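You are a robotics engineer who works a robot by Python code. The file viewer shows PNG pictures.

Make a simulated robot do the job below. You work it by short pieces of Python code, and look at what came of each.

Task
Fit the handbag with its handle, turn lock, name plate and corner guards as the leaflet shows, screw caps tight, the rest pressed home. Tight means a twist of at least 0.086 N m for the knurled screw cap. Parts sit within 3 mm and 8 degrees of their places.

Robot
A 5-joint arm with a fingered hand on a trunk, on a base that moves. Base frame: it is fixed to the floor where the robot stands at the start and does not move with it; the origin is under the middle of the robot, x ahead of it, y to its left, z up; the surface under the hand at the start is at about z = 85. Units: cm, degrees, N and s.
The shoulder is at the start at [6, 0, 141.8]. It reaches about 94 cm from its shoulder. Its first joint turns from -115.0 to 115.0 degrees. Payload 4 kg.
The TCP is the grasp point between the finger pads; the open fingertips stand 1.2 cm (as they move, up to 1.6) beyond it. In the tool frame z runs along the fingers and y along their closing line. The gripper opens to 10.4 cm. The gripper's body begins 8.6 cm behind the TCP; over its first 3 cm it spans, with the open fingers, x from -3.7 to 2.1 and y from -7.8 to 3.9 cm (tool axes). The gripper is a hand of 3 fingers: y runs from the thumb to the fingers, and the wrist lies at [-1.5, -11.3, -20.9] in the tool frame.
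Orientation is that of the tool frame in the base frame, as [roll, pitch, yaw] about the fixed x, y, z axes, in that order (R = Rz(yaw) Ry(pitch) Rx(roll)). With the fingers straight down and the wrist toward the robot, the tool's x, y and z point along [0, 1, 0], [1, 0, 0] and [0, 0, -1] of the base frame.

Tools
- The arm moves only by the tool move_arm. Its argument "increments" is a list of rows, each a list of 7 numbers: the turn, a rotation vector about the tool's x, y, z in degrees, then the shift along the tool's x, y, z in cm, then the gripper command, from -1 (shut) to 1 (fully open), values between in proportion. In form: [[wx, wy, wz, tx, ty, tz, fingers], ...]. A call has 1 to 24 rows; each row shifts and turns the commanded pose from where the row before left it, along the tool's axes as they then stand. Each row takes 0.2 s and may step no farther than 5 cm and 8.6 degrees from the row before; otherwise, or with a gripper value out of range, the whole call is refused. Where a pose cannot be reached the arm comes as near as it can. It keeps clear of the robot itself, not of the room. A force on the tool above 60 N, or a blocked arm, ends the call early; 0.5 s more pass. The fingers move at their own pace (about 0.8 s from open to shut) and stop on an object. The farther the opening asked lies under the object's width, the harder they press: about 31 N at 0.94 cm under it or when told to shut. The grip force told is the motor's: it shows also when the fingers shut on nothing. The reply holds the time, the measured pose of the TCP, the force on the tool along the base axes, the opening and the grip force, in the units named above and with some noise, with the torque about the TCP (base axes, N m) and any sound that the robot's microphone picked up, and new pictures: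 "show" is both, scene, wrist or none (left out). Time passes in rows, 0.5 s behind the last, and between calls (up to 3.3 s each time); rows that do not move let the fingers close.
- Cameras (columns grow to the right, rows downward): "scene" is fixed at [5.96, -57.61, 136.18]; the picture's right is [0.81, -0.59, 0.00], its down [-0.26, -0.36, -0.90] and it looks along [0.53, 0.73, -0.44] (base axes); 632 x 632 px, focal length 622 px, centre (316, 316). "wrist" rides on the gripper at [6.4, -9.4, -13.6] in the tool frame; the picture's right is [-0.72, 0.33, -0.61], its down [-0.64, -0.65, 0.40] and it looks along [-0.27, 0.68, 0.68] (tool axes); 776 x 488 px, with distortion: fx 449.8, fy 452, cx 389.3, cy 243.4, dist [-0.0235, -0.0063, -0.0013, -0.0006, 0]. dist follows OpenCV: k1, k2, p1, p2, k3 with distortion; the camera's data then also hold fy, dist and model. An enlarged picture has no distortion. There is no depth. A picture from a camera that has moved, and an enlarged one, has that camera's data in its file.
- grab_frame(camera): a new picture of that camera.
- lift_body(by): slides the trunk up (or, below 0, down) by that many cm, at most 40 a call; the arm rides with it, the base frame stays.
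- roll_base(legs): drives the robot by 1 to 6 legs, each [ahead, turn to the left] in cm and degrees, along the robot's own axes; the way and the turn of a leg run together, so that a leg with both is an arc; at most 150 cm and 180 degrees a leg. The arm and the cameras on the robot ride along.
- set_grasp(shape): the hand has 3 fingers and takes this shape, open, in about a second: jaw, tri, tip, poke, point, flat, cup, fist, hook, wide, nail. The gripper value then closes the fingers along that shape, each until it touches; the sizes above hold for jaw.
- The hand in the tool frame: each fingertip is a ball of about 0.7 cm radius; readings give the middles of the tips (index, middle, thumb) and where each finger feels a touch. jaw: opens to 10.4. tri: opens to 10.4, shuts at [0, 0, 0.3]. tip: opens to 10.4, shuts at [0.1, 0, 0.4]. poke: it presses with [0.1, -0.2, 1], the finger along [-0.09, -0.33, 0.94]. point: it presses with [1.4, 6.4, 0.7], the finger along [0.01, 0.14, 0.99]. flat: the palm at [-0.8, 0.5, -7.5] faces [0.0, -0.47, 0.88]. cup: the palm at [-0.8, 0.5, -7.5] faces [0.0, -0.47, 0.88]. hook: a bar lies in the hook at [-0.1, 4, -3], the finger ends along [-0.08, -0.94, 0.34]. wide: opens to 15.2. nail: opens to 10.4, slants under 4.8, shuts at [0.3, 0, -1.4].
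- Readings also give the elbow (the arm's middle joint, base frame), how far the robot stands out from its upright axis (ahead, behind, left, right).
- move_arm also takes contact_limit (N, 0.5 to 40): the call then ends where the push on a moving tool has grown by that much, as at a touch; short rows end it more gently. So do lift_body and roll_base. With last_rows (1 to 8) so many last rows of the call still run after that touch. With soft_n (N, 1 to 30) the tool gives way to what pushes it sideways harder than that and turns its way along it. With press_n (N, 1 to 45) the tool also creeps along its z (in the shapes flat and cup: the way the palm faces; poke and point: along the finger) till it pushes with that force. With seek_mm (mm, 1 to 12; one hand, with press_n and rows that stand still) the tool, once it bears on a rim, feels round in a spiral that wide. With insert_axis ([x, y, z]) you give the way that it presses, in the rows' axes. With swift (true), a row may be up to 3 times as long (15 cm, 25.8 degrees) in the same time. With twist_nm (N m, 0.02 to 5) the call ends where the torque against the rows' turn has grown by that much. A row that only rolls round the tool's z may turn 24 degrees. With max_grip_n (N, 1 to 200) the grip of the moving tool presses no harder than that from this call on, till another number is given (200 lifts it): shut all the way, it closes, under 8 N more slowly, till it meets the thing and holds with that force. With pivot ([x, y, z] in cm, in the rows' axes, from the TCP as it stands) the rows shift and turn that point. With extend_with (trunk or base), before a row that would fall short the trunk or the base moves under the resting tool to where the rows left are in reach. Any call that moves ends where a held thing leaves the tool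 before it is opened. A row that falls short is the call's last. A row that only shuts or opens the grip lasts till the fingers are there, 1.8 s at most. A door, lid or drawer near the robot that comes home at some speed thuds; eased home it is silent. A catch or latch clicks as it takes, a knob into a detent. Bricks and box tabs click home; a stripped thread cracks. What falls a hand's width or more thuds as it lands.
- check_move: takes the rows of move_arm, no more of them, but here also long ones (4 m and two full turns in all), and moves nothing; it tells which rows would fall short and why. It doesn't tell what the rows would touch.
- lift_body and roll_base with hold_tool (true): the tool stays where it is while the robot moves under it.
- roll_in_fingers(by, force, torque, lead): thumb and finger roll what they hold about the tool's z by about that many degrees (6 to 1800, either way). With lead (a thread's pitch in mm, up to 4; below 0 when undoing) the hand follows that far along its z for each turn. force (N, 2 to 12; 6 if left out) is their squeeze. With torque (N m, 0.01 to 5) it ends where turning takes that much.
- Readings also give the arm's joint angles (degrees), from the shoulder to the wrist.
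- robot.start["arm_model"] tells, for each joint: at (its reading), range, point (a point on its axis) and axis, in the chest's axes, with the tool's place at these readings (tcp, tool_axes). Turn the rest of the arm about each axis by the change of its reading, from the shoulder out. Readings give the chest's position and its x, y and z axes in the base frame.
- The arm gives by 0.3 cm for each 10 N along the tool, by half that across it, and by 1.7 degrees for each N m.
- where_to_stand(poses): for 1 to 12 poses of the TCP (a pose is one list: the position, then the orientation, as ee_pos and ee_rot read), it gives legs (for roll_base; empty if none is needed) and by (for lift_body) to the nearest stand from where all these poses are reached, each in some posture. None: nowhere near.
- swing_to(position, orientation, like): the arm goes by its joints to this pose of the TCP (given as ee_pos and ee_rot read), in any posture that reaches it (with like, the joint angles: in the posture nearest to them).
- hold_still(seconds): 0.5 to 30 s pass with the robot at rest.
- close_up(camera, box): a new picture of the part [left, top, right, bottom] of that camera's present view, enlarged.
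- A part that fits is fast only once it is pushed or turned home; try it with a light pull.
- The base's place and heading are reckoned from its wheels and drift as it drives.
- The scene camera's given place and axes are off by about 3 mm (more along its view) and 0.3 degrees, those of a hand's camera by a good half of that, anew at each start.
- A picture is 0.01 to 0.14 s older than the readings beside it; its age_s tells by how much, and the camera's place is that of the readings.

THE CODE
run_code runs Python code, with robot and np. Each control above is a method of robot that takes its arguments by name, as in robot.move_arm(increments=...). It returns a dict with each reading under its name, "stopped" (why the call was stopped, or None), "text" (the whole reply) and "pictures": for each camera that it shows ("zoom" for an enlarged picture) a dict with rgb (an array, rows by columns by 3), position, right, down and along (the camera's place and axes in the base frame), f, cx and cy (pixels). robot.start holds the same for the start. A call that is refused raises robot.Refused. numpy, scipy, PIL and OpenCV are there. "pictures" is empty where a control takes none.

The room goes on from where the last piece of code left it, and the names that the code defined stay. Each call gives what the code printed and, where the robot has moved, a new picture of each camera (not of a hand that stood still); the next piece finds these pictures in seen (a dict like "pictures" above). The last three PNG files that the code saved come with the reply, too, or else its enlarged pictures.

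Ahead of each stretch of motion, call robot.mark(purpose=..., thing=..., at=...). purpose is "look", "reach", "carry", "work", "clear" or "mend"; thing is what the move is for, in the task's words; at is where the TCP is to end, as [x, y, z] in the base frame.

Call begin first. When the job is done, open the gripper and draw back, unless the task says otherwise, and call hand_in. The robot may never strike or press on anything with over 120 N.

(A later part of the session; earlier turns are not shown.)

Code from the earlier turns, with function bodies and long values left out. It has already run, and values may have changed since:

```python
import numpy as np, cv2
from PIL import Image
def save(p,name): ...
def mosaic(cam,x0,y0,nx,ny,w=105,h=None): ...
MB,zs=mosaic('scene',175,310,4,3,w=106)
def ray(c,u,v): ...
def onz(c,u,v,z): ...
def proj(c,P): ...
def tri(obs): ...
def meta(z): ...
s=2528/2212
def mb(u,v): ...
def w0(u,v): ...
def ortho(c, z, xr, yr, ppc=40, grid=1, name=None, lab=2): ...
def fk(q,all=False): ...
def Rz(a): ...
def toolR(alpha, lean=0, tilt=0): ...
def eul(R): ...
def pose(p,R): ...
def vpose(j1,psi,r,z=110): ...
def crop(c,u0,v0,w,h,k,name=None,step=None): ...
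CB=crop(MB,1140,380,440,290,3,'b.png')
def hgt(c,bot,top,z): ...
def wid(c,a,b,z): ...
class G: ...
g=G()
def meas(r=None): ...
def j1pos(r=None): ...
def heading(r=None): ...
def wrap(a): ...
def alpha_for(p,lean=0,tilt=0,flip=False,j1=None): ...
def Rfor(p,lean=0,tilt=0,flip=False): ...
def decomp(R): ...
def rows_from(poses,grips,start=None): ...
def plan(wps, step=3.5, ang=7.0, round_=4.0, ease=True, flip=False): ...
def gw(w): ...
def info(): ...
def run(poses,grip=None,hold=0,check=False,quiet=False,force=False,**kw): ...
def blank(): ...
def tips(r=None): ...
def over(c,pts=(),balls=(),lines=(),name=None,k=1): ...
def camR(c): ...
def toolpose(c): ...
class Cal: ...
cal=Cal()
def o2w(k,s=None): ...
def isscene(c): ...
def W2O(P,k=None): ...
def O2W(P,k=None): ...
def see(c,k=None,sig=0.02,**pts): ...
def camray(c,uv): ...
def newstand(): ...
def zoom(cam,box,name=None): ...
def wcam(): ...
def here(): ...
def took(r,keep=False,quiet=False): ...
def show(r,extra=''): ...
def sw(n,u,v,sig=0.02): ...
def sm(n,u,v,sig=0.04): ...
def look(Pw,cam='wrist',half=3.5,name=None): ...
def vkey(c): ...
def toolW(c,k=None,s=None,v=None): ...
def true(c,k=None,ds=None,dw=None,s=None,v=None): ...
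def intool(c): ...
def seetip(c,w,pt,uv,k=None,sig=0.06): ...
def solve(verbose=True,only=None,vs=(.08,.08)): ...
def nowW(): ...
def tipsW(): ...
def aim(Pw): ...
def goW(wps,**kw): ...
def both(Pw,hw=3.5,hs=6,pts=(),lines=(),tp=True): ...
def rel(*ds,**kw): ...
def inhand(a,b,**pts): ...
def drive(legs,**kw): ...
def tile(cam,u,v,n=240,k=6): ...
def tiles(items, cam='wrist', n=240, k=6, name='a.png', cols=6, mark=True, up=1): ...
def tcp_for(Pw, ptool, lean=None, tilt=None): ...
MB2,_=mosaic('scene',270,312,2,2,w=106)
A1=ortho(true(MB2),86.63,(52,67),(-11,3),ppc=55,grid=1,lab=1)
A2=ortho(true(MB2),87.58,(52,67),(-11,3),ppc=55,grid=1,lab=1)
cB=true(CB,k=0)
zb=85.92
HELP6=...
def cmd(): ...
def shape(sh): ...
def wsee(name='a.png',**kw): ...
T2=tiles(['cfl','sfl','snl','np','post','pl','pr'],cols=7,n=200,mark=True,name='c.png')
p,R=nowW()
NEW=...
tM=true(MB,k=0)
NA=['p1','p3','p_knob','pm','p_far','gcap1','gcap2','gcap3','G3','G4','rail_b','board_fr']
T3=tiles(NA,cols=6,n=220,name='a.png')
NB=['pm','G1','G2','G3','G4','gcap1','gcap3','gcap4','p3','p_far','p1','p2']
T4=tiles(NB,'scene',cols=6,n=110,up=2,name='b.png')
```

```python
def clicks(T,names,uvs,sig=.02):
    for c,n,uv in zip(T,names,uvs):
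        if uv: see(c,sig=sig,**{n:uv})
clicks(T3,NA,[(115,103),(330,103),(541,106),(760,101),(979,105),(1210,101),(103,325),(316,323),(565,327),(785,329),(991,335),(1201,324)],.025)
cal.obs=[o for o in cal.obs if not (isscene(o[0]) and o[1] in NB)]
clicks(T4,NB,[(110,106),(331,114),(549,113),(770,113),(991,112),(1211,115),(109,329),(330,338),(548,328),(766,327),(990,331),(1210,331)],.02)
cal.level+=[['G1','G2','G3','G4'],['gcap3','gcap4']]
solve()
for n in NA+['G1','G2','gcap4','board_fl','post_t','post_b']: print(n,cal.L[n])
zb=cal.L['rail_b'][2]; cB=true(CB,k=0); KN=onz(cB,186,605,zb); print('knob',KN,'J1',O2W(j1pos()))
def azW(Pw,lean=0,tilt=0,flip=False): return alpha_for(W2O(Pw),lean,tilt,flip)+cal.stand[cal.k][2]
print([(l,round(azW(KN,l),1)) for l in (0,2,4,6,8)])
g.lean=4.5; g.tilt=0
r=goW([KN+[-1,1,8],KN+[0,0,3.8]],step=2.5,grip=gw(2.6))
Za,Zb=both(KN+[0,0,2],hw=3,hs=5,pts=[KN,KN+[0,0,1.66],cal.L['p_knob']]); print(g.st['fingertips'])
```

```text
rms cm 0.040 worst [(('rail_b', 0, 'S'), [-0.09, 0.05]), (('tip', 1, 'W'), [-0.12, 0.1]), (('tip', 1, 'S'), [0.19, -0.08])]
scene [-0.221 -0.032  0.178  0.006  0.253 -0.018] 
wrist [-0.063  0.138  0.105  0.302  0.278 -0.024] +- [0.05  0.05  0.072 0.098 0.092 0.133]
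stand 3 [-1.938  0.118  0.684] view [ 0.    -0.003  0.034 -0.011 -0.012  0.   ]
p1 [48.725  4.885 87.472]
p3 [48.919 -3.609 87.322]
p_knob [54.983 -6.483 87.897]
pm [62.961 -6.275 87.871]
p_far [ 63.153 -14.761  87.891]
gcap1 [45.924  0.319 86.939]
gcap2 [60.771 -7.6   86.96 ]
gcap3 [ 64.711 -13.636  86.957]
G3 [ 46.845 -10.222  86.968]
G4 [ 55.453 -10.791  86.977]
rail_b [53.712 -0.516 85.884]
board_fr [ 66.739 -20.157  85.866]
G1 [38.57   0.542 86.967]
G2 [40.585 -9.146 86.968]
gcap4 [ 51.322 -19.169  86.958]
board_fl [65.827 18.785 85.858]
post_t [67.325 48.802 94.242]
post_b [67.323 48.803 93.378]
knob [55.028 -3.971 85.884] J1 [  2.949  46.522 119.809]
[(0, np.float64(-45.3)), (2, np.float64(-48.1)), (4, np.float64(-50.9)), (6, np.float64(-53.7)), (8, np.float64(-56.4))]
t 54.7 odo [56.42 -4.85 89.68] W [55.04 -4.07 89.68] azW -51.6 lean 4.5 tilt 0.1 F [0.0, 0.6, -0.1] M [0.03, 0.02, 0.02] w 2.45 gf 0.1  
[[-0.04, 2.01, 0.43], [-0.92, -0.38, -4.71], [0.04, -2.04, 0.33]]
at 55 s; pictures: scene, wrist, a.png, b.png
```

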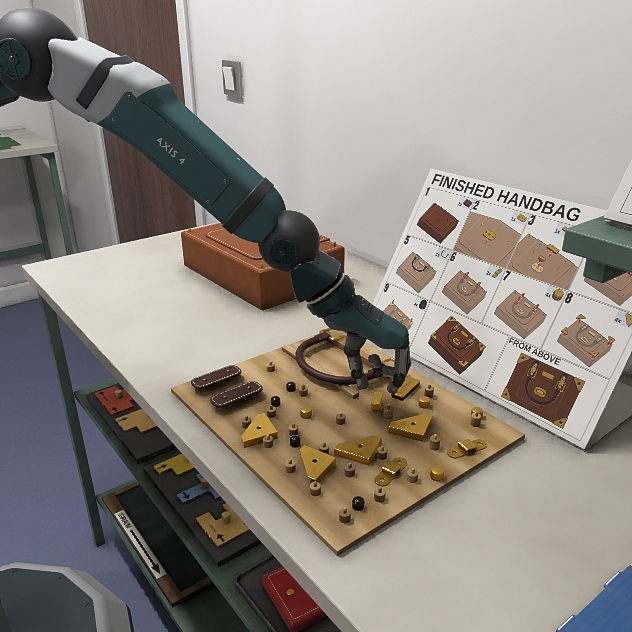

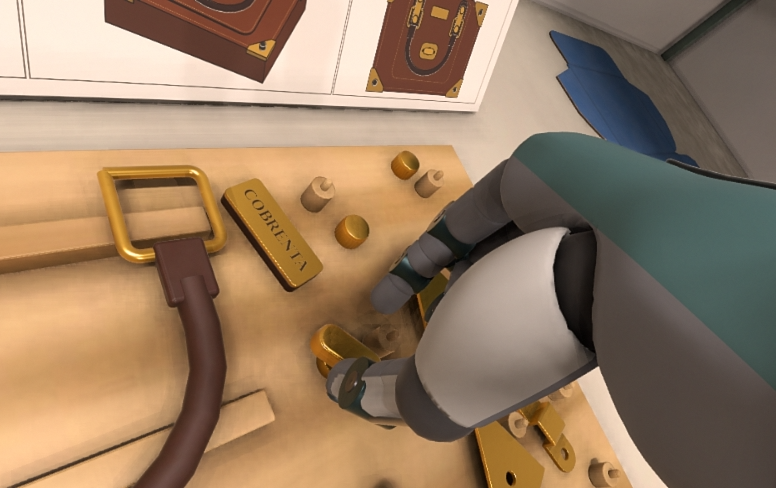

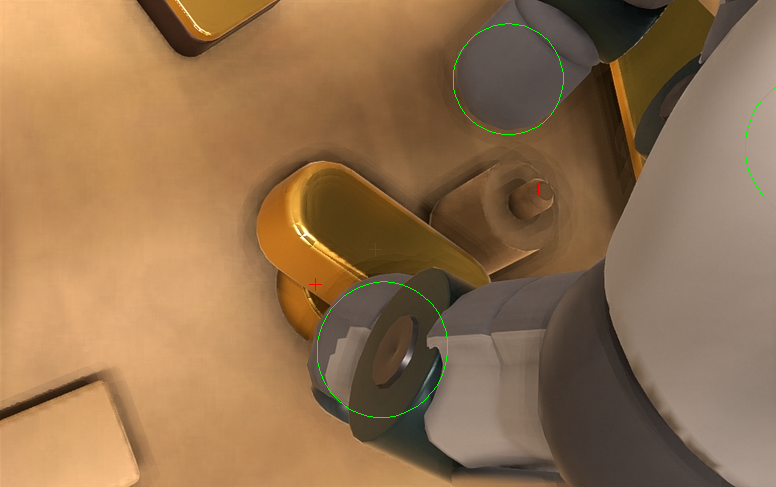

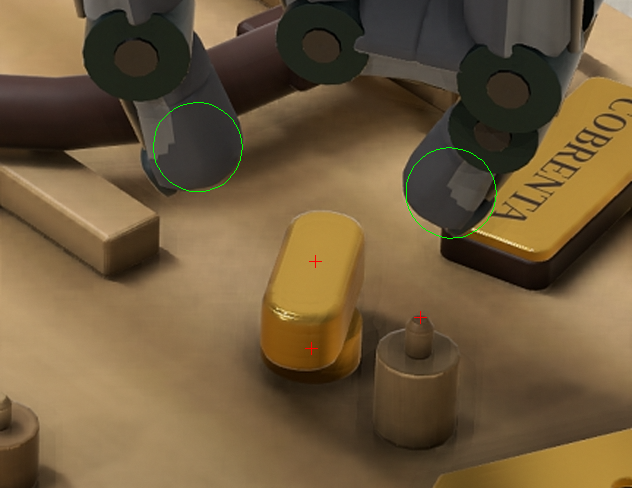

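```python
r=goW([[KN[0]+0.04,KN[1]+0.03,87.55]],step=0.7,contact_limit=4)
r=rel([0,0,0],[0,0,0],[0,0,0],grip=-1,max_grip_n=6)
print(g.st['fingertips'])
Za,Zb=both(KN+[0,0,1.2],hw=2.2,hs=5,pts=[KN,KN+[0,0,1.66],cal.L['p_knob']],tp=False)
```

```text
t 56.4 odo [56.4  -4.74 87.62] W [55.02 -3.96 87.62] azW -51.6 lean 4.5 tilt -0.0 F [0.2, 0.0, 0.3] M [0.01, -0.02, -0.01] w 2.51 gf 0.0  
t 58.3 odo [56.42 -4.73 87.59] W [55.04 -3.95 87.59] azW -51.6 lean 4.5 tilt -0.1 F [-0.9, -0.4, -0.1] M [0.03, 0.0, -0.02] w 0.91 gf 5.8  
    mean force: [0.14, 0.07, 0.16]
    touch: [[0.09, 0.69, 0.4], -, [0.01, -0.54, 0.31]]
[[0.09, 1.14, 0.4], [-0.77, -0.33, -5.72], [-0.02, -1.15, 0.31]]
at 58 s; pictures: scene, wrist, a.png, b.png
```

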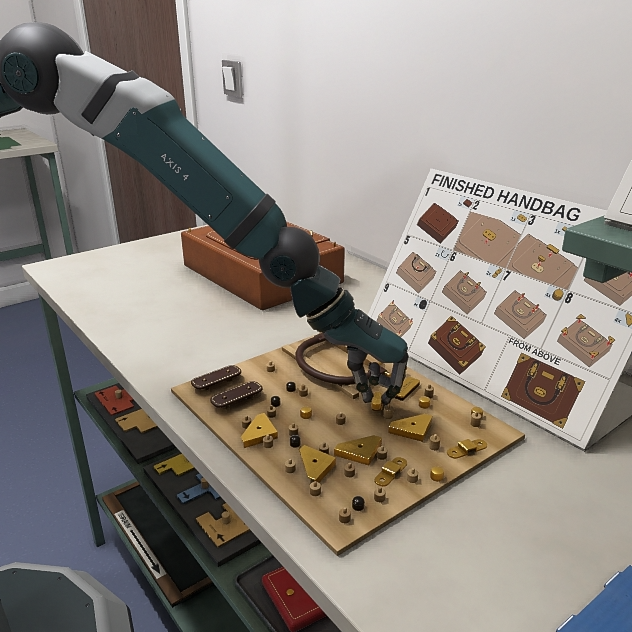

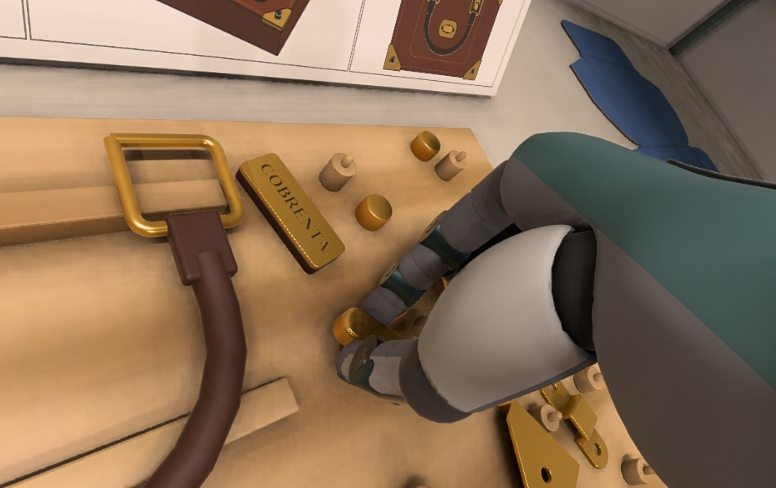

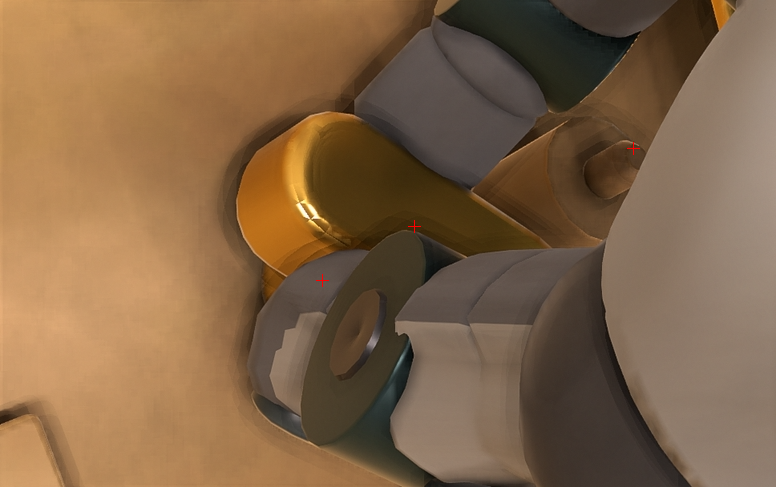

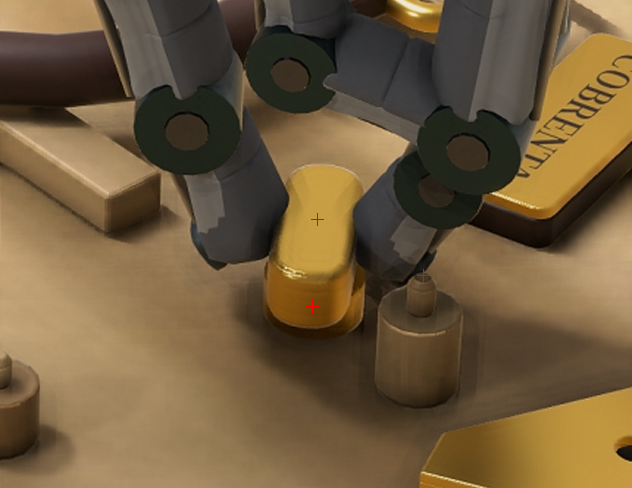

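```python
NA=['pm','p_far','gcap2','gcap3','p_knob','G3','ph','rail_b']
T3=tiles(NA,cols=4,n=240,name='a.png')
ZN=zoom('wrist',[200,140,400,285]); NP=np.array([61.36,-3.25,86.6])
def rect(c,az,L,Wd,z,rad=0):
    u=Rz(az)@[1,0,0]; v=Rz(az)@[0,1,0]; out=[]
    for a,b,t0 in ((1,1,0),(-1,1,90),(-1,-1,180),(1,-1,270)):
        for t in np.radians(np.linspace(t0,t0+90,6)): out.append(np.r_[c[:2],z]+u*(a*(L/2-rad)+rad*np.cos(t))+v*(b*(Wd/2-rad)+rad*np.sin(t)))
    return np.array(out+out[:1])
def circ(c,r,R=np.eye(3)):
    t=np.linspace(0,2*np.pi,40); return np.array(c)+r*np.stack([np.cos(t),np.sin(t),0*t],1)@R.T
over(true(ZN),lines=[rect(NP,18.8,5.4,2.0,86.6,.35),rect(NP,18.8,5.4,2.0,85.88,.35)],name='b.png')
```

```text
at 58 s; pictures: a.png, b.png
```

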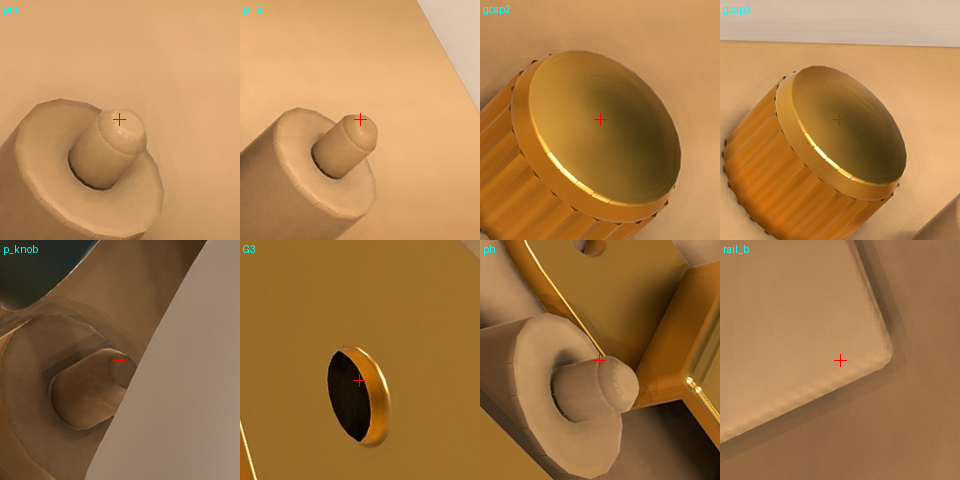

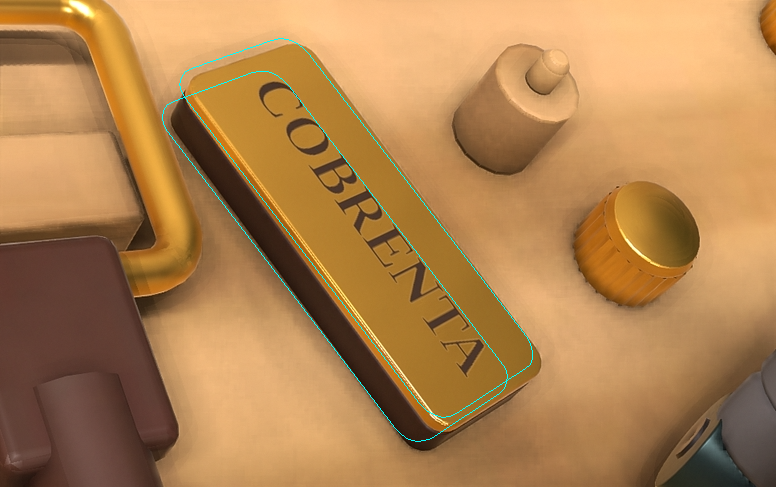

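```python
clicks(T3,NA,[(127,124),(364,127),(605,124),(848,125),(124,373),(359,396),None,None],.02)
solve()
zb=cal.L['rail_b'][2]; KN=onz(true(CB,k=0),186,605,zb)
p,R=nowW(); Kt=R.T@(KN-p); KR=R.T@Rz(38.3); print(KN,Kt)
def knob_lines(p,R):
    B=p+R@Kt; M=R@KR
    return [circ(B,.8,M),circ(B+M@[0,0,.68],.8,M),B+rect(np.zeros(3),0,3.1,1.28,1.6,.6)@M.T,B+rect(np.zeros(3),0,3.1,1.28,.75,.6)@M.T]
A=over(true(Za),lines=knob_lines(p,R)); B=over(true(Zb),lines=knob_lines(p,R)); Image.fromarray(np.hstack([np.array(A)[:487],np.array(B)[:487]])).save('a.png')
over(true(ZN),lines=[rect(NP,18.8,5.4,2.0,zb+.7,.35),rect(NP,18.8,5.4,2.0,zb,.35)],name='b.png')
def standaz(Pw,j1W,lean=0,tilt=0,flip=False): return alpha_for(Pw,lean,tilt,flip,j1=j1W)
j=O2W(j1pos()); h=heading()+cal.stand[cal.k][2]; u=Rz(h)@[1,0,0]
for d in (8,10,12,14,16): print(d,j-d*u,standaz(cal.L['post_t'],j-d*u,4.5),np.linalg.norm((cal.L['post_t']-j+d*u)[:2]))
```

```text
rms cm 0.039 worst [(('rail_b', 0, 'S'), [-0.09, 0.05]), (('tip', 1, 'W'), [-0.12, 0.09]), (('tip', 1, 'S'), [0.19, -0.07])]
scene [-0.213  0.013  0.176 -0.01   0.252 -0.029] 
wrist [-0.064  0.15   0.122  0.302  0.256 -0.02 ] +- [0.048 0.048 0.066 0.09  0.089 0.128]
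stand 3 [-1.974  0.02   0.768] view [ 0.03  -0.017 -0.01  -0.014  0.059  0.055]
[55.023 -3.975 85.893] [-0.185 -0.053  1.676]
8 [ -2.572  40.592 119.81 ] -0.8848214650618047 70.3514367624788
10 [ -3.941  39.133 119.81 ] 0.17750830149182661 71.89130398490249
12 [ -5.309  37.675 119.81 ] 1.1954417375485207 73.4533492956874
14 [ -6.678  36.216 119.81 ] 2.1711302547946616 75.03618764875296
16 [ -8.046  34.758 119.81 ] 3.106644208804596 76.6385307202811
at 58 s; pictures: a.png, b.png
```

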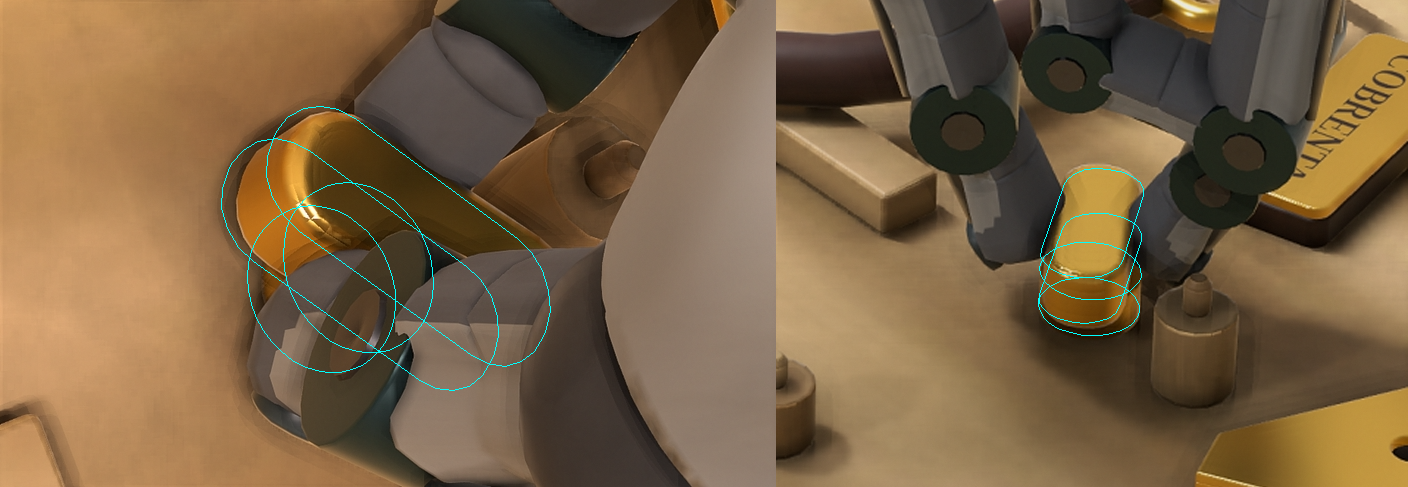

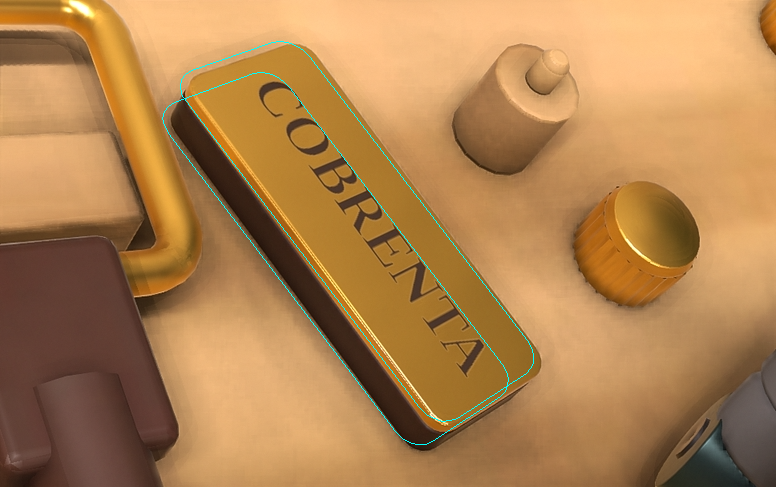

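```python
zb=85.96; KN=onz(true(CB,k=0),186,605,zb); p,R=nowW(); Kt=R.T@(KN-p); print(Kt)
NP=onz(true(MB2),*proj(true(MB2),[61.36,-3.25,86.6]),86.67); print(NP)
robot.mark(purpose='carry',thing='knob of the turn lock',at=[67.3,49.0,95.4])
r=rel([0,0,.4],[0,0,1.0],[0,0,2],[0,0,3],[0,0,3],[0,0,2],[0,0,.8],max_grip_n=12)
drive([[-14,0]])
r=goW([[60,25,101],[65.0,47.5,99.5]],round_=15)
NA=['cfl','sfl','snl','np','post','pl']
Za=zoom('wrist',[200,0,560,420],'a.png')
```

```text
[-0.275 -0.038  1.602]
[61.282 -3.326 86.67 ]
t 60.1 odo [56.43 -4.67 99.83] W [55.07 -3.9  99.83] azW -51.5 lean 4.4 tilt -0.0 F [-0.6, 0.2, 0.0] M [-0.01, 0.0, 0.0] w 0.71 gf 12.1  
    touch: [[0.09, 0.72, 0.34], -, [-0.03, -0.54, 0.4]]
t 61.9 odo [ 46.71 -14.71  99.89] W [ 45.5  -14.06  99.89] azW -51.5 lean 4.5 tilt 0.0 F [0.2, -0.7, -0.1] M [-0.03, 0.0, -0.02] w 0.65 gf 12.0  
    touch: [[0.07, 0.62, 0.41], -, [0.06, -0.7, 0.26]]
   J1 W [ -6.78   36.262 119.838] heading W 46.78 odo [-8.97, 31.74, 45.7]
t 66.4 odo [67.1  46.58 99.66] W [65.06 47.49 99.66] azW 1.4 lean 4.3 tilt 0.2 F [-0.9, 0.6, -0.2] M [-0.01, 0.04, 0.04] w 0.70 gf 11.7  
    touch: [[0.1, 0.67, 0.4], -, [0.13, -0.65, 0.29]]
at 66 s; pictures: scene, wrist, a.png
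```

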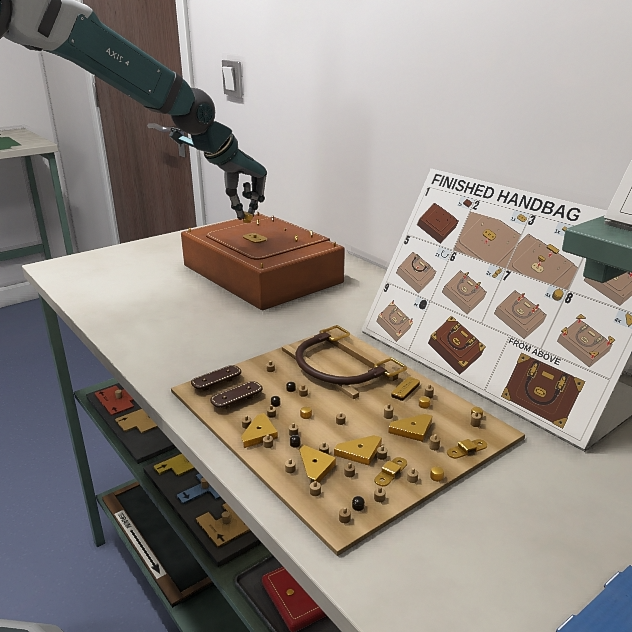

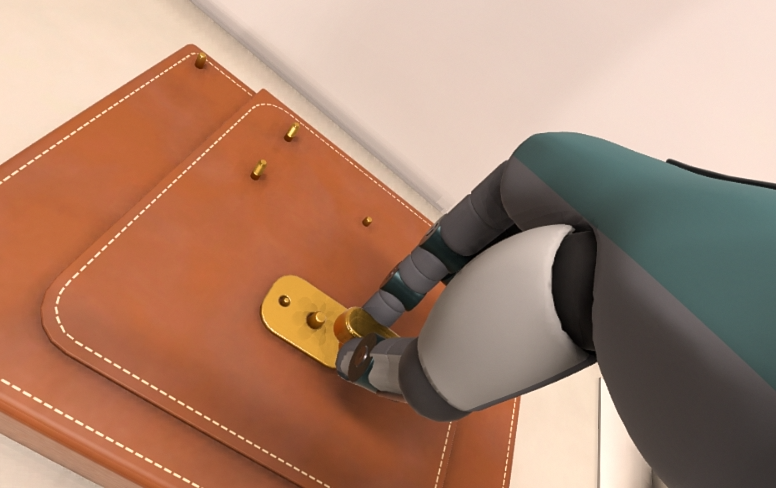

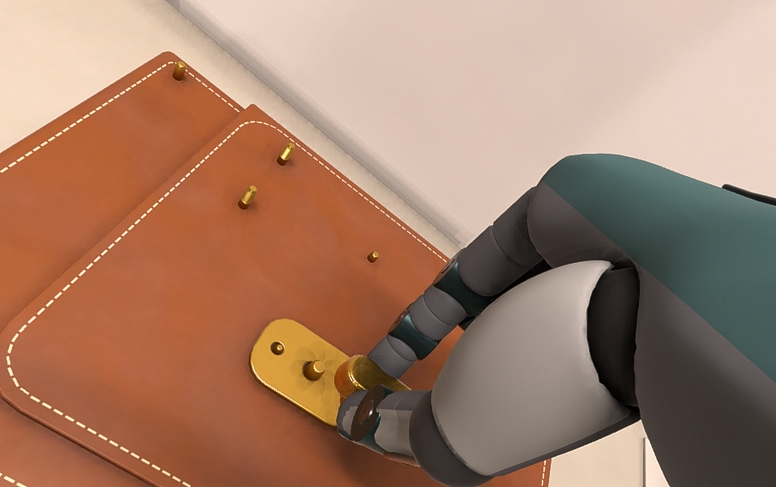

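```python
def coarse(**pts):
    see(g.cam,sig=.15,**pts); solve(only=cal.k); cal.obs=cal.obs[:-len(pts)]; cal.vw.pop(vkey(g.cam),None)
coarse(cfl_t=(203,57),sfl_t=(295,127),snl_t=(263,164),np_t=(369,219),post_t=(320,317),pl_t=(286,300))
NA=['cfl','sfl','snl','np','post','pl']
T3=tiles(NA,cols=6,n=200,name='a.png')
p,R=nowW(); Za=look(p+R@[0,0,.8],'wrist',2.0); Zb=look(p+R@[0,0,.8],'scene',5); Zb=crop(Zb,186,216,260,200,3)
A=over(true(Za),lines=knob_lines(p,R)); B=over(true(Zb),lines=knob_lines(p,R)); A.save('b.png'); B.save('c.png')
```

```text
rms cm 0.049 worst [(('sfl_t', 4, 'W'), [0.06, -0.06]), (('np_t', 4, 'W'), [-0.05, 0.06]), (('cfl_t', 4, 'W'), [-0.02, 0.02])]
stand 4 [-2.019 -0.04   0.885] view [-0.001  0.     0.001  0.001  0.    -0.001]
at 66 s; pictures: a.png, b.png, c.png
```

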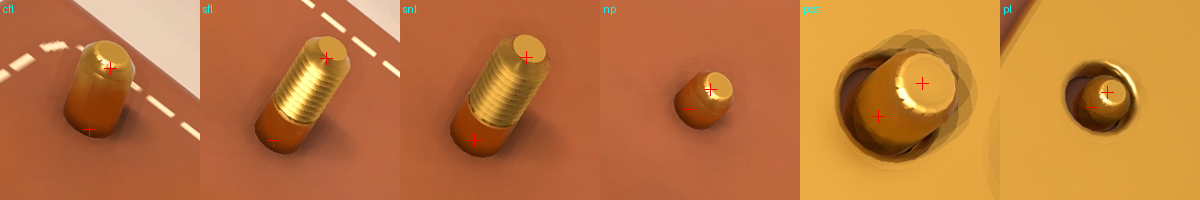

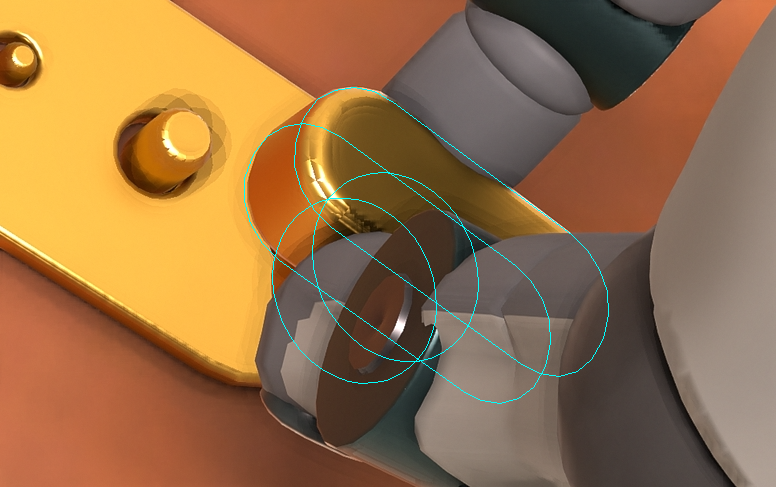

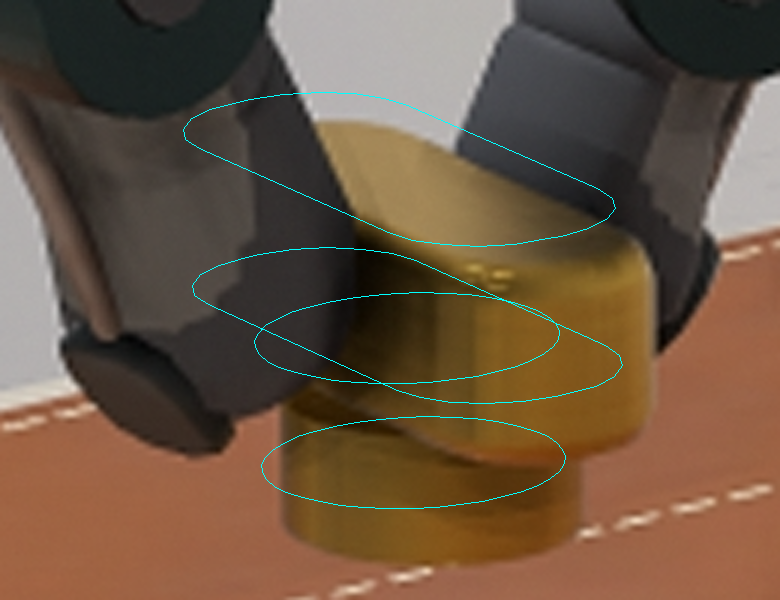

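```python
def pinclicks(T,names,tops,bases=None):
    for i,(c,n) in enumerate(zip(T,names)):
        if tops[i]: see(c,sig=.015,**{n+'_t':tops[i]})
        if bases and bases[i]: see(c,sig=.03,**{n+'_b':bases[i]})
pinclicks(T3,NA,[(111,54),(332,48),(530,48),(717,85),(928,78),(1113,90)],[(92,116),(279,131),(476,131),(697,107),None,None])
solve()
p,R=nowW(); print(p,decomp(R),cal.L['post_t'],g.st['fingertips'])
Zb=look(p+R@[0,0,.8],'scene',5); Zb=crop(Zb,136,176,360,260,3)
over(true(Zb),lines=knob_lines(p,R),balls=[(t,.7) for t in tipsW()],name='c.png')
```

```text
rms cm 0.038 worst [(('rail_b', 0, 'S'), [-0.09, 0.05]), (('tip', 1, 'W'), [-0.12, 0.09]), (('tip', 1, 'S'), [0.19, -0.07])]
scene [-0.223 -0.009  0.174  0.002  0.248 -0.034] 
wrist [-0.059  0.148  0.119  0.305  0.25  -0.01 ] +- [0.047 0.047 0.065 0.09  0.088 0.128]
stand 4 [-1.985 -0.197  0.924] view [-0.001 -0.001 -0.136 -0.041  0.016  0.001]
[64.868 47.607 99.528] (np.float64(1.572514342519748), np.float64(4.276902346615402), np.float64(0.22132949524018763)) [67.272 48.659 94.296] [[0.09, 1.14, 0.4], [-0.81, -0.19, -5.75], [0.11, -1.26, 0.26]]
at 66 s; pictures: c.png
```

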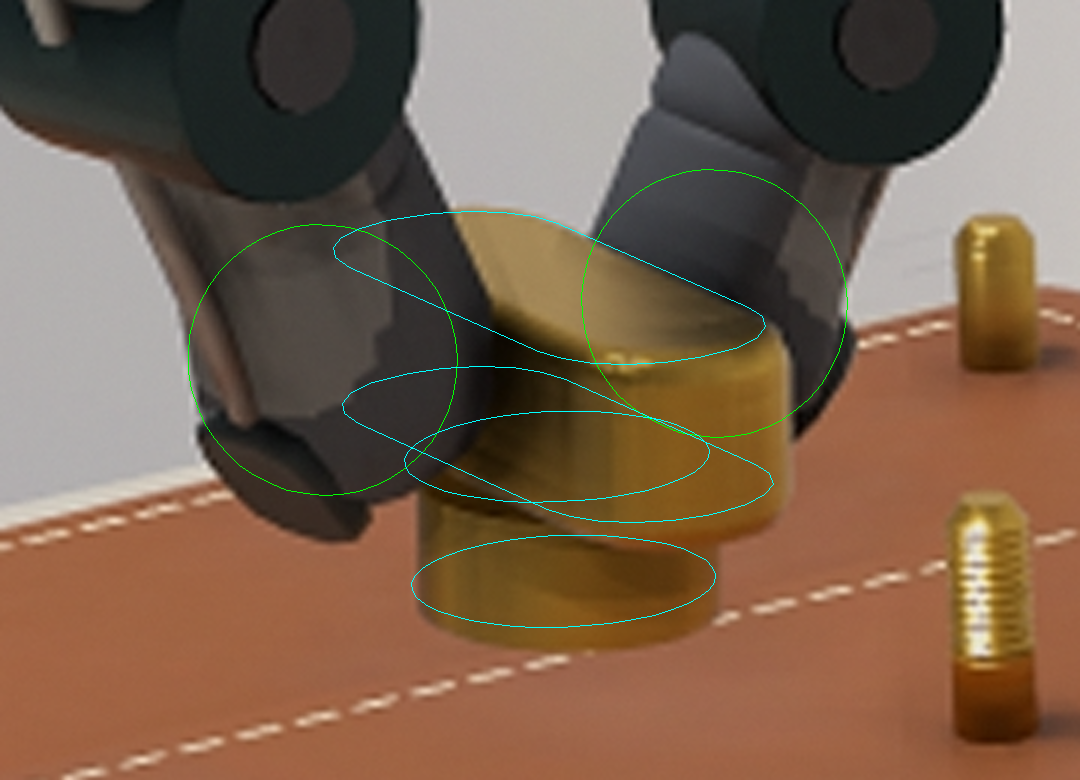

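```python
seetip(Zb,g.cam,Kt,(568,604),sig=.04); solve()
tg=tcp_for(cal.L['post_t']+[0,0,0.35],Kt); print(tg)
r=goW([tg+[0,0,1.2],tg],step=1.2,round_=1.2)
NA=['cfl','sfl','snl']
T3=tiles(NA+[cal.L['pl_t']],cols=6,n=200,name='a.png')
p,R=nowW(); Za=look(p+R@[0,0,1.4],'wrist',2.0); Zb=look(p+R@[0,0,1.5],'scene',5); Zb=crop(Zb,186,196,260,240,3)
pts=[cal.L[n] for n in ('post_t','pl_t','pr_t')]
over(true(Za),pts=pts,lines=knob_lines(p,R)[::3],name='b.png'); over(true(Zb),pts=pts,lines=knob_lines(p,R)[:1],name='c.png'); print(p+R@Kt,cal.L['post_t'])
```

```text
rms cm 0.038 worst [(('tip', 1, 'W'), [-0.12, 0.1]), (('rail_b', 0, 'S'), [-0.09, 0.05]), (('tip', 1, 'S'), [0.18, -0.07])]
scene [-0.206  0.023  0.176 -0.009  0.251 -0.027] 
wrist [-0.065  0.154  0.115  0.304  0.259 -0.025] +- [0.047 0.047 0.065 0.09  0.087 0.127]
stand 4 [-2.046 -0.345  0.932] view [-0.001 -0.001 -0.163 -0.011 -0.022  0.002]
[67.213 48.684 96.303]
t 68.1 odo [69.52 47.6  96.51] W [67.21 48.53 96.51] azW 2.2 lean 4.3 tilt -0.0 F [0.6, 0.4, -1.5] M [0.02, -0.01, 0.01] w 0.70 gf 12.2  
    touch: [[0.11, 0.67, 0.46], -, [0.01, -0.55, 0.26]]
[67.182 48.378 94.897] [67.181 48.535 94.335]
at 68 s; pictures: scene, wrist, a.png, b.png, c.png
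```

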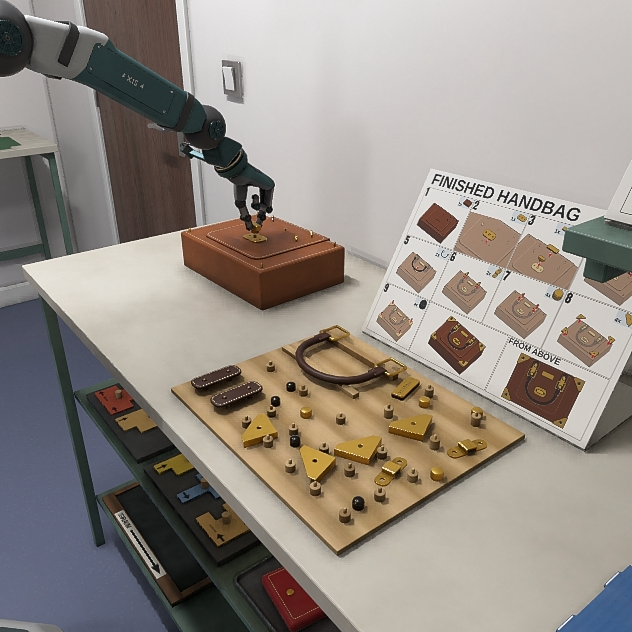

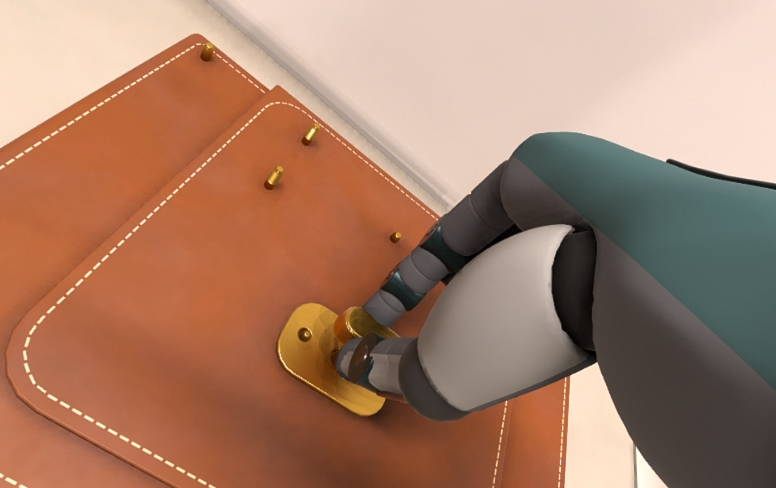

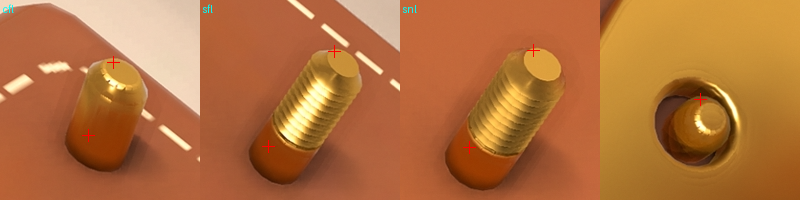

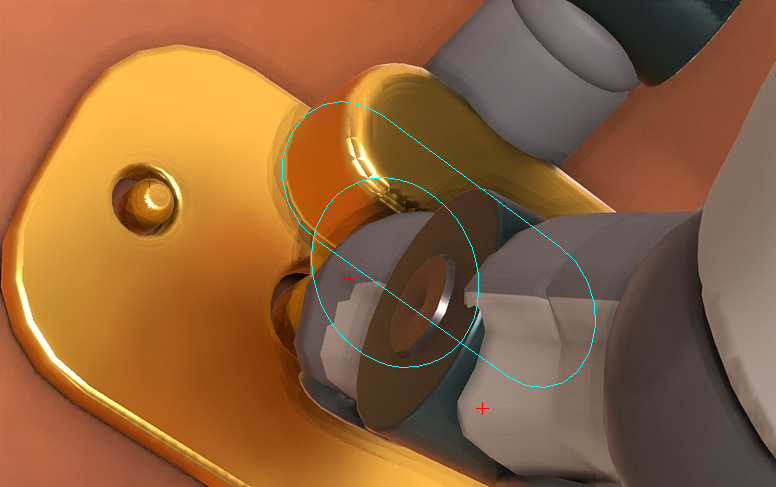

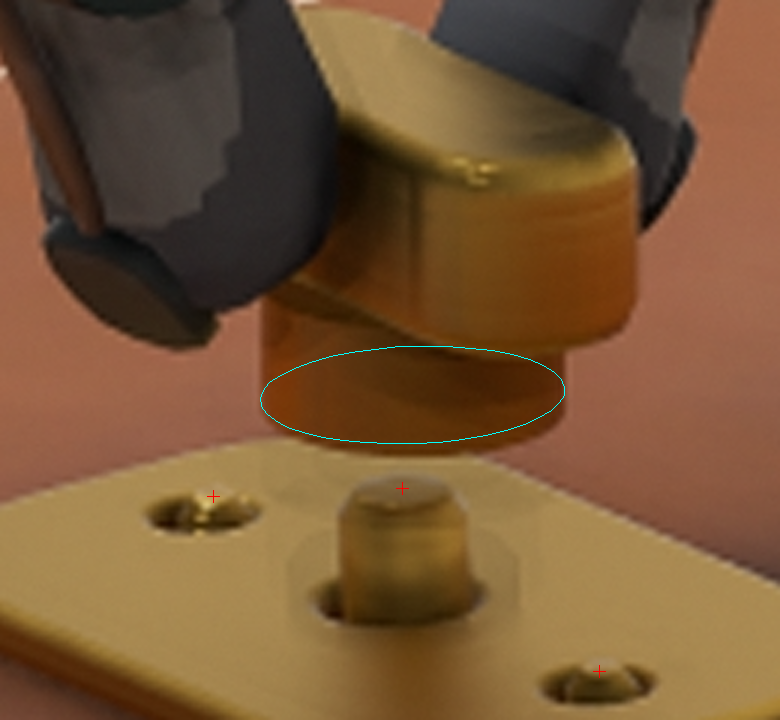

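```python
pinclicks(T3,NA+['pl'],[(118,74),(342,64),(542,64),(711,115)]); seetip(Zb,g.cam,Kt,(413,407),sig=.02); solve()
p,R=nowW(); e=cal.L['post_t']-(p+R@Kt); print('to go',e, 'knob axis',(R@KR)[:,2])
```

```text
rms cm 0.039 worst [(('tip', 1, 'W'), [-0.13, 0.11]), (('rail_b', 0, 'S'), [-0.09, 0.05]), (('tip', 1, 'S'), [0.18, -0.07])]
scene [-0.173  0.096  0.133 -0.013  0.247 -0.026] 
wrist [-0.069  0.175  0.103  0.332  0.26  -0.031] +- [0.047 0.045 0.064 0.09  0.087 0.127]
stand 4 [-2.153 -0.362  0.842] view [ 0.031  0.052 -0.027  0.06  -0.053 -0.011]
to go [-0.073  0.053 -0.481] knob axis [-0.001  0.002  1.   ]
at 68 s; pictures: none, as the robot has not moved
```

```python
g.cmd=None
r=rel([e[0],e[1],-0.25],[0,0,-0.2],[0,0,-0.2],[0,0,-0.2],[0,0,-0.2],[0,0,-0.2],contact_limit=4)
def zs(Pw,w=260,h=240,k=3,name='c.png',**kw):
    Z=look(Pw,'scene',5); Z=crop(Z,316-w//2,316-h//2,w,h,k); over(true(Z),**kw).save(name); return Z
p,R=nowW(); Zb=zs(cal.L['post_t']+[0,0,.3],lines=knob_lines(p,R)[:1]); print(p+R@Kt-cal.L['post_b'])
```

```text
t 70.1 odo [69.41 47.8  95.45] W [67.02 48.59 95.45] azW 2.2 lean 4.4 tilt -0.2 F [-0.5, 0.5, 1.3] M [0.0, 0.01, -0.02] w 0.60 gf 12.1 STOP: stopped in row 6: the force on the tool changed by as much as was asked; the commanded pose now lies on the row's line, as far along as the tool got 
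    touch: [[0.11, 0.56, 0.35], -, [0.02, -0.73, 0.3]]
    stopped in row 6: the force on the tool changed by as much as was asked; the commanded pose now lies on the row's line, as far along as the tool got
[-0.068  0.089  0.298]
at 70 s; pictures: scene, wrist, c.png
```

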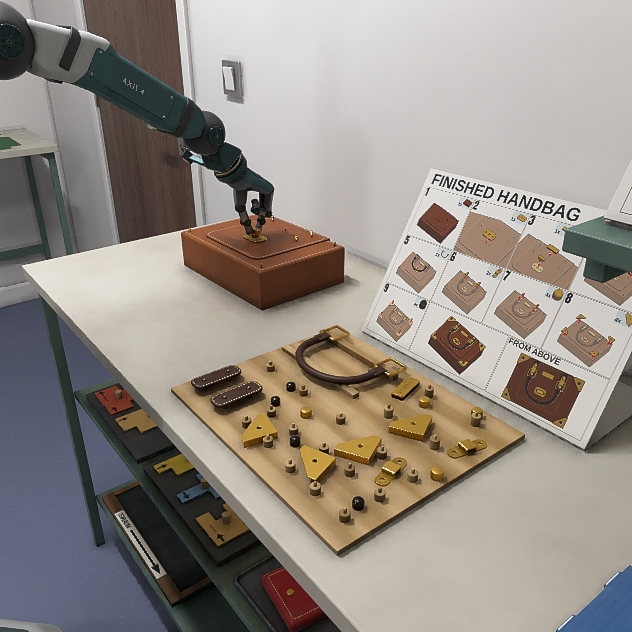

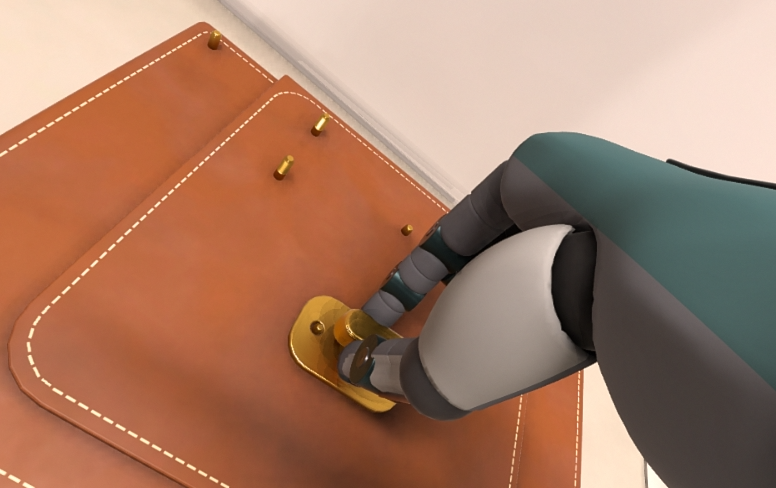

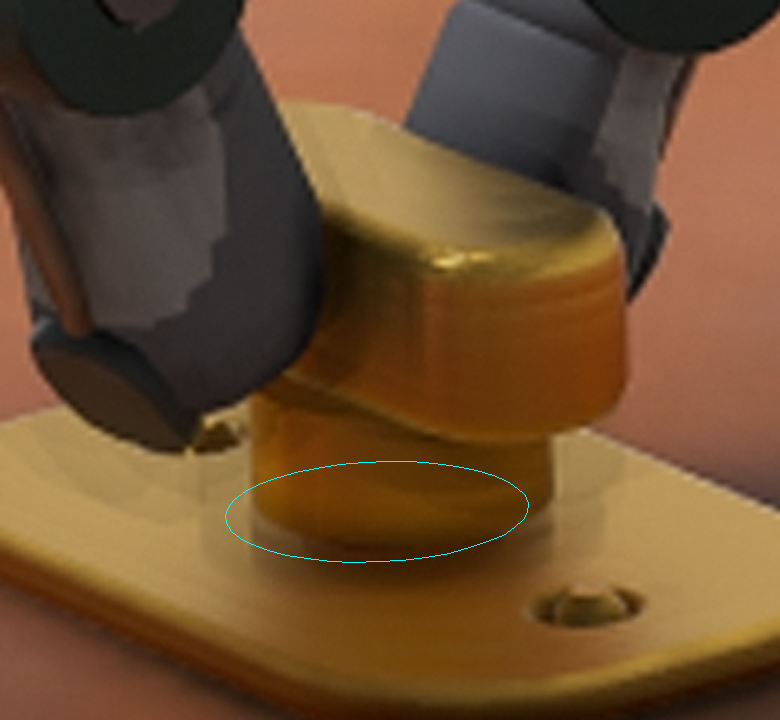

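```python
robot.mark(purpose='work',thing='knob of the turn lock',at=[67.1,48.6,95.3])
def down(): return [float(v) for v in here()[1].T@[0,0,-1]]
r=rel(*[[0,0,0]]*6,press_n=18,insert_axis=down(),max_grip_n=22)
p,R=nowW(); Zb=zs(cal.L['post_t']+[0,0,.3]); print(p+R@Kt-cal.L['post_b'],g.st['fingertips'])
```

```text
t 71.6 odo [69.33 47.76 95.15] W [66.93 48.55 95.15] azW 1.8 lean 4.8 tilt -0.4 F [-4.0, 0.4, 17.2] M [0.0, -0.04, 0.02] w 0.72 gf 22.0  
    mean force: [-2.66, -0.31, 14.17]
    touch: [[0.13, 0.55, 0.42], -, [-0.04, -0.73, 0.3]]
    heard: snap
[-0.15   0.059 -0.008] [[0.09, 0.91, 0.42], [-0.81, -0.19, -5.75], [-0.06, -1.22, 0.31]]
at 72 s; pictures: scene, wrist, c.png
```

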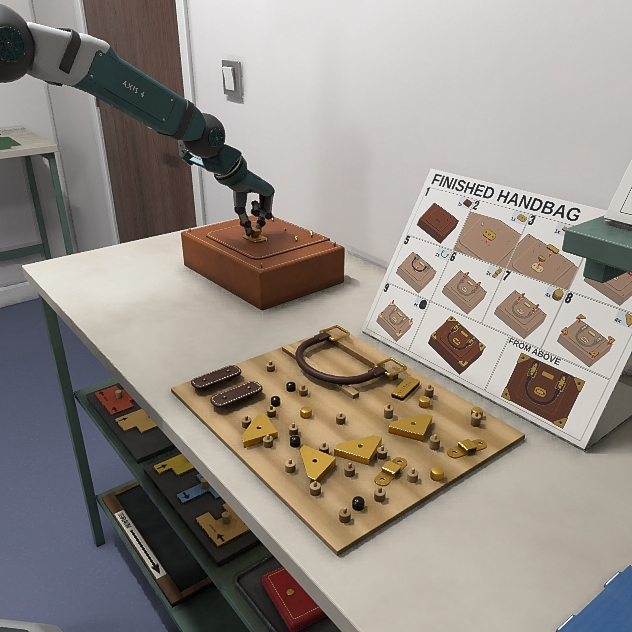

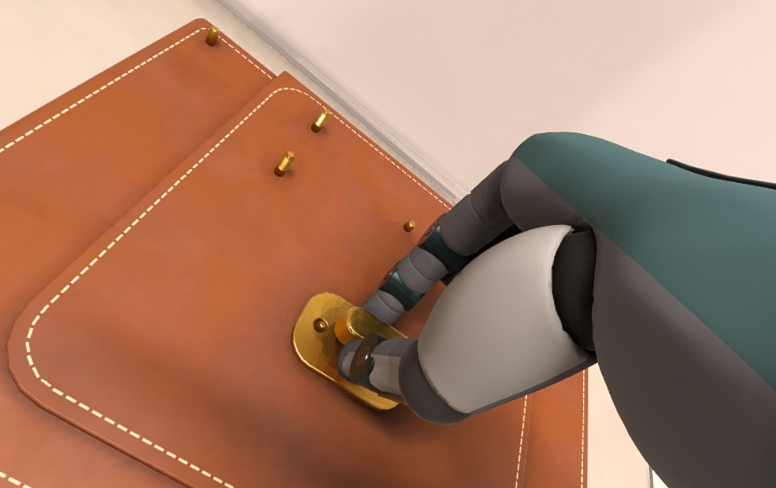

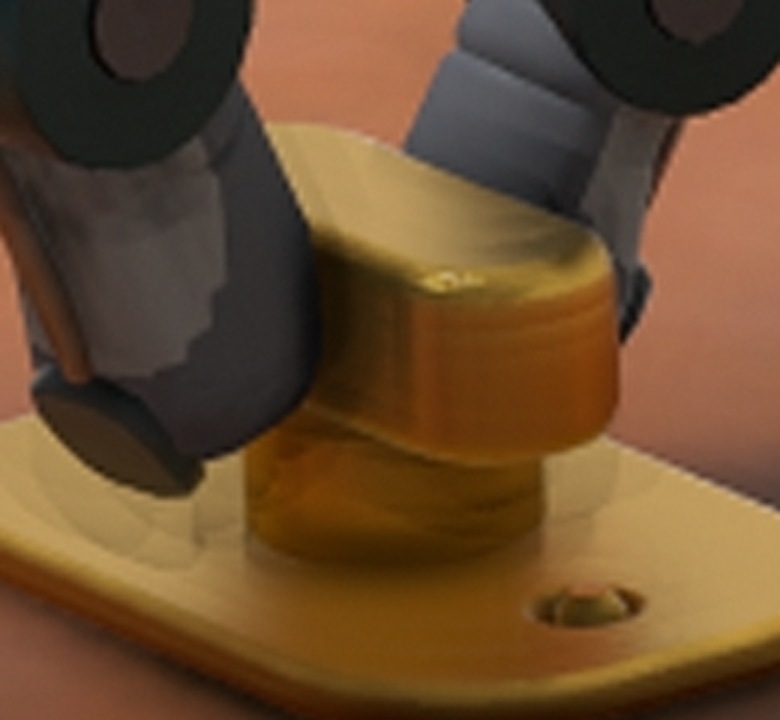

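```python
g.cmd=None
r=rel([0.03,0,0.3],[0.03,0,0.3],[0,0,0.1],[0,0,0],[0,0,0],max_grip_n=10)
```

```text
t 73.0 odo [69.49 47.73 95.28] W [67.1  48.52 95.28] azW 2.1 lean 4.3 tilt 0.5 F [-2.0, -0.5, 7.1] M [-0.01, 0.02, 0.05] w 0.78 gf 10.0  
    mean force: [-1.53, -0.51, 7.23]
    touch: [[0.02, 0.52, 0.42], -, [0.09, -0.67, 0.33]]
at 73 s; pictures: scene, wrist
```

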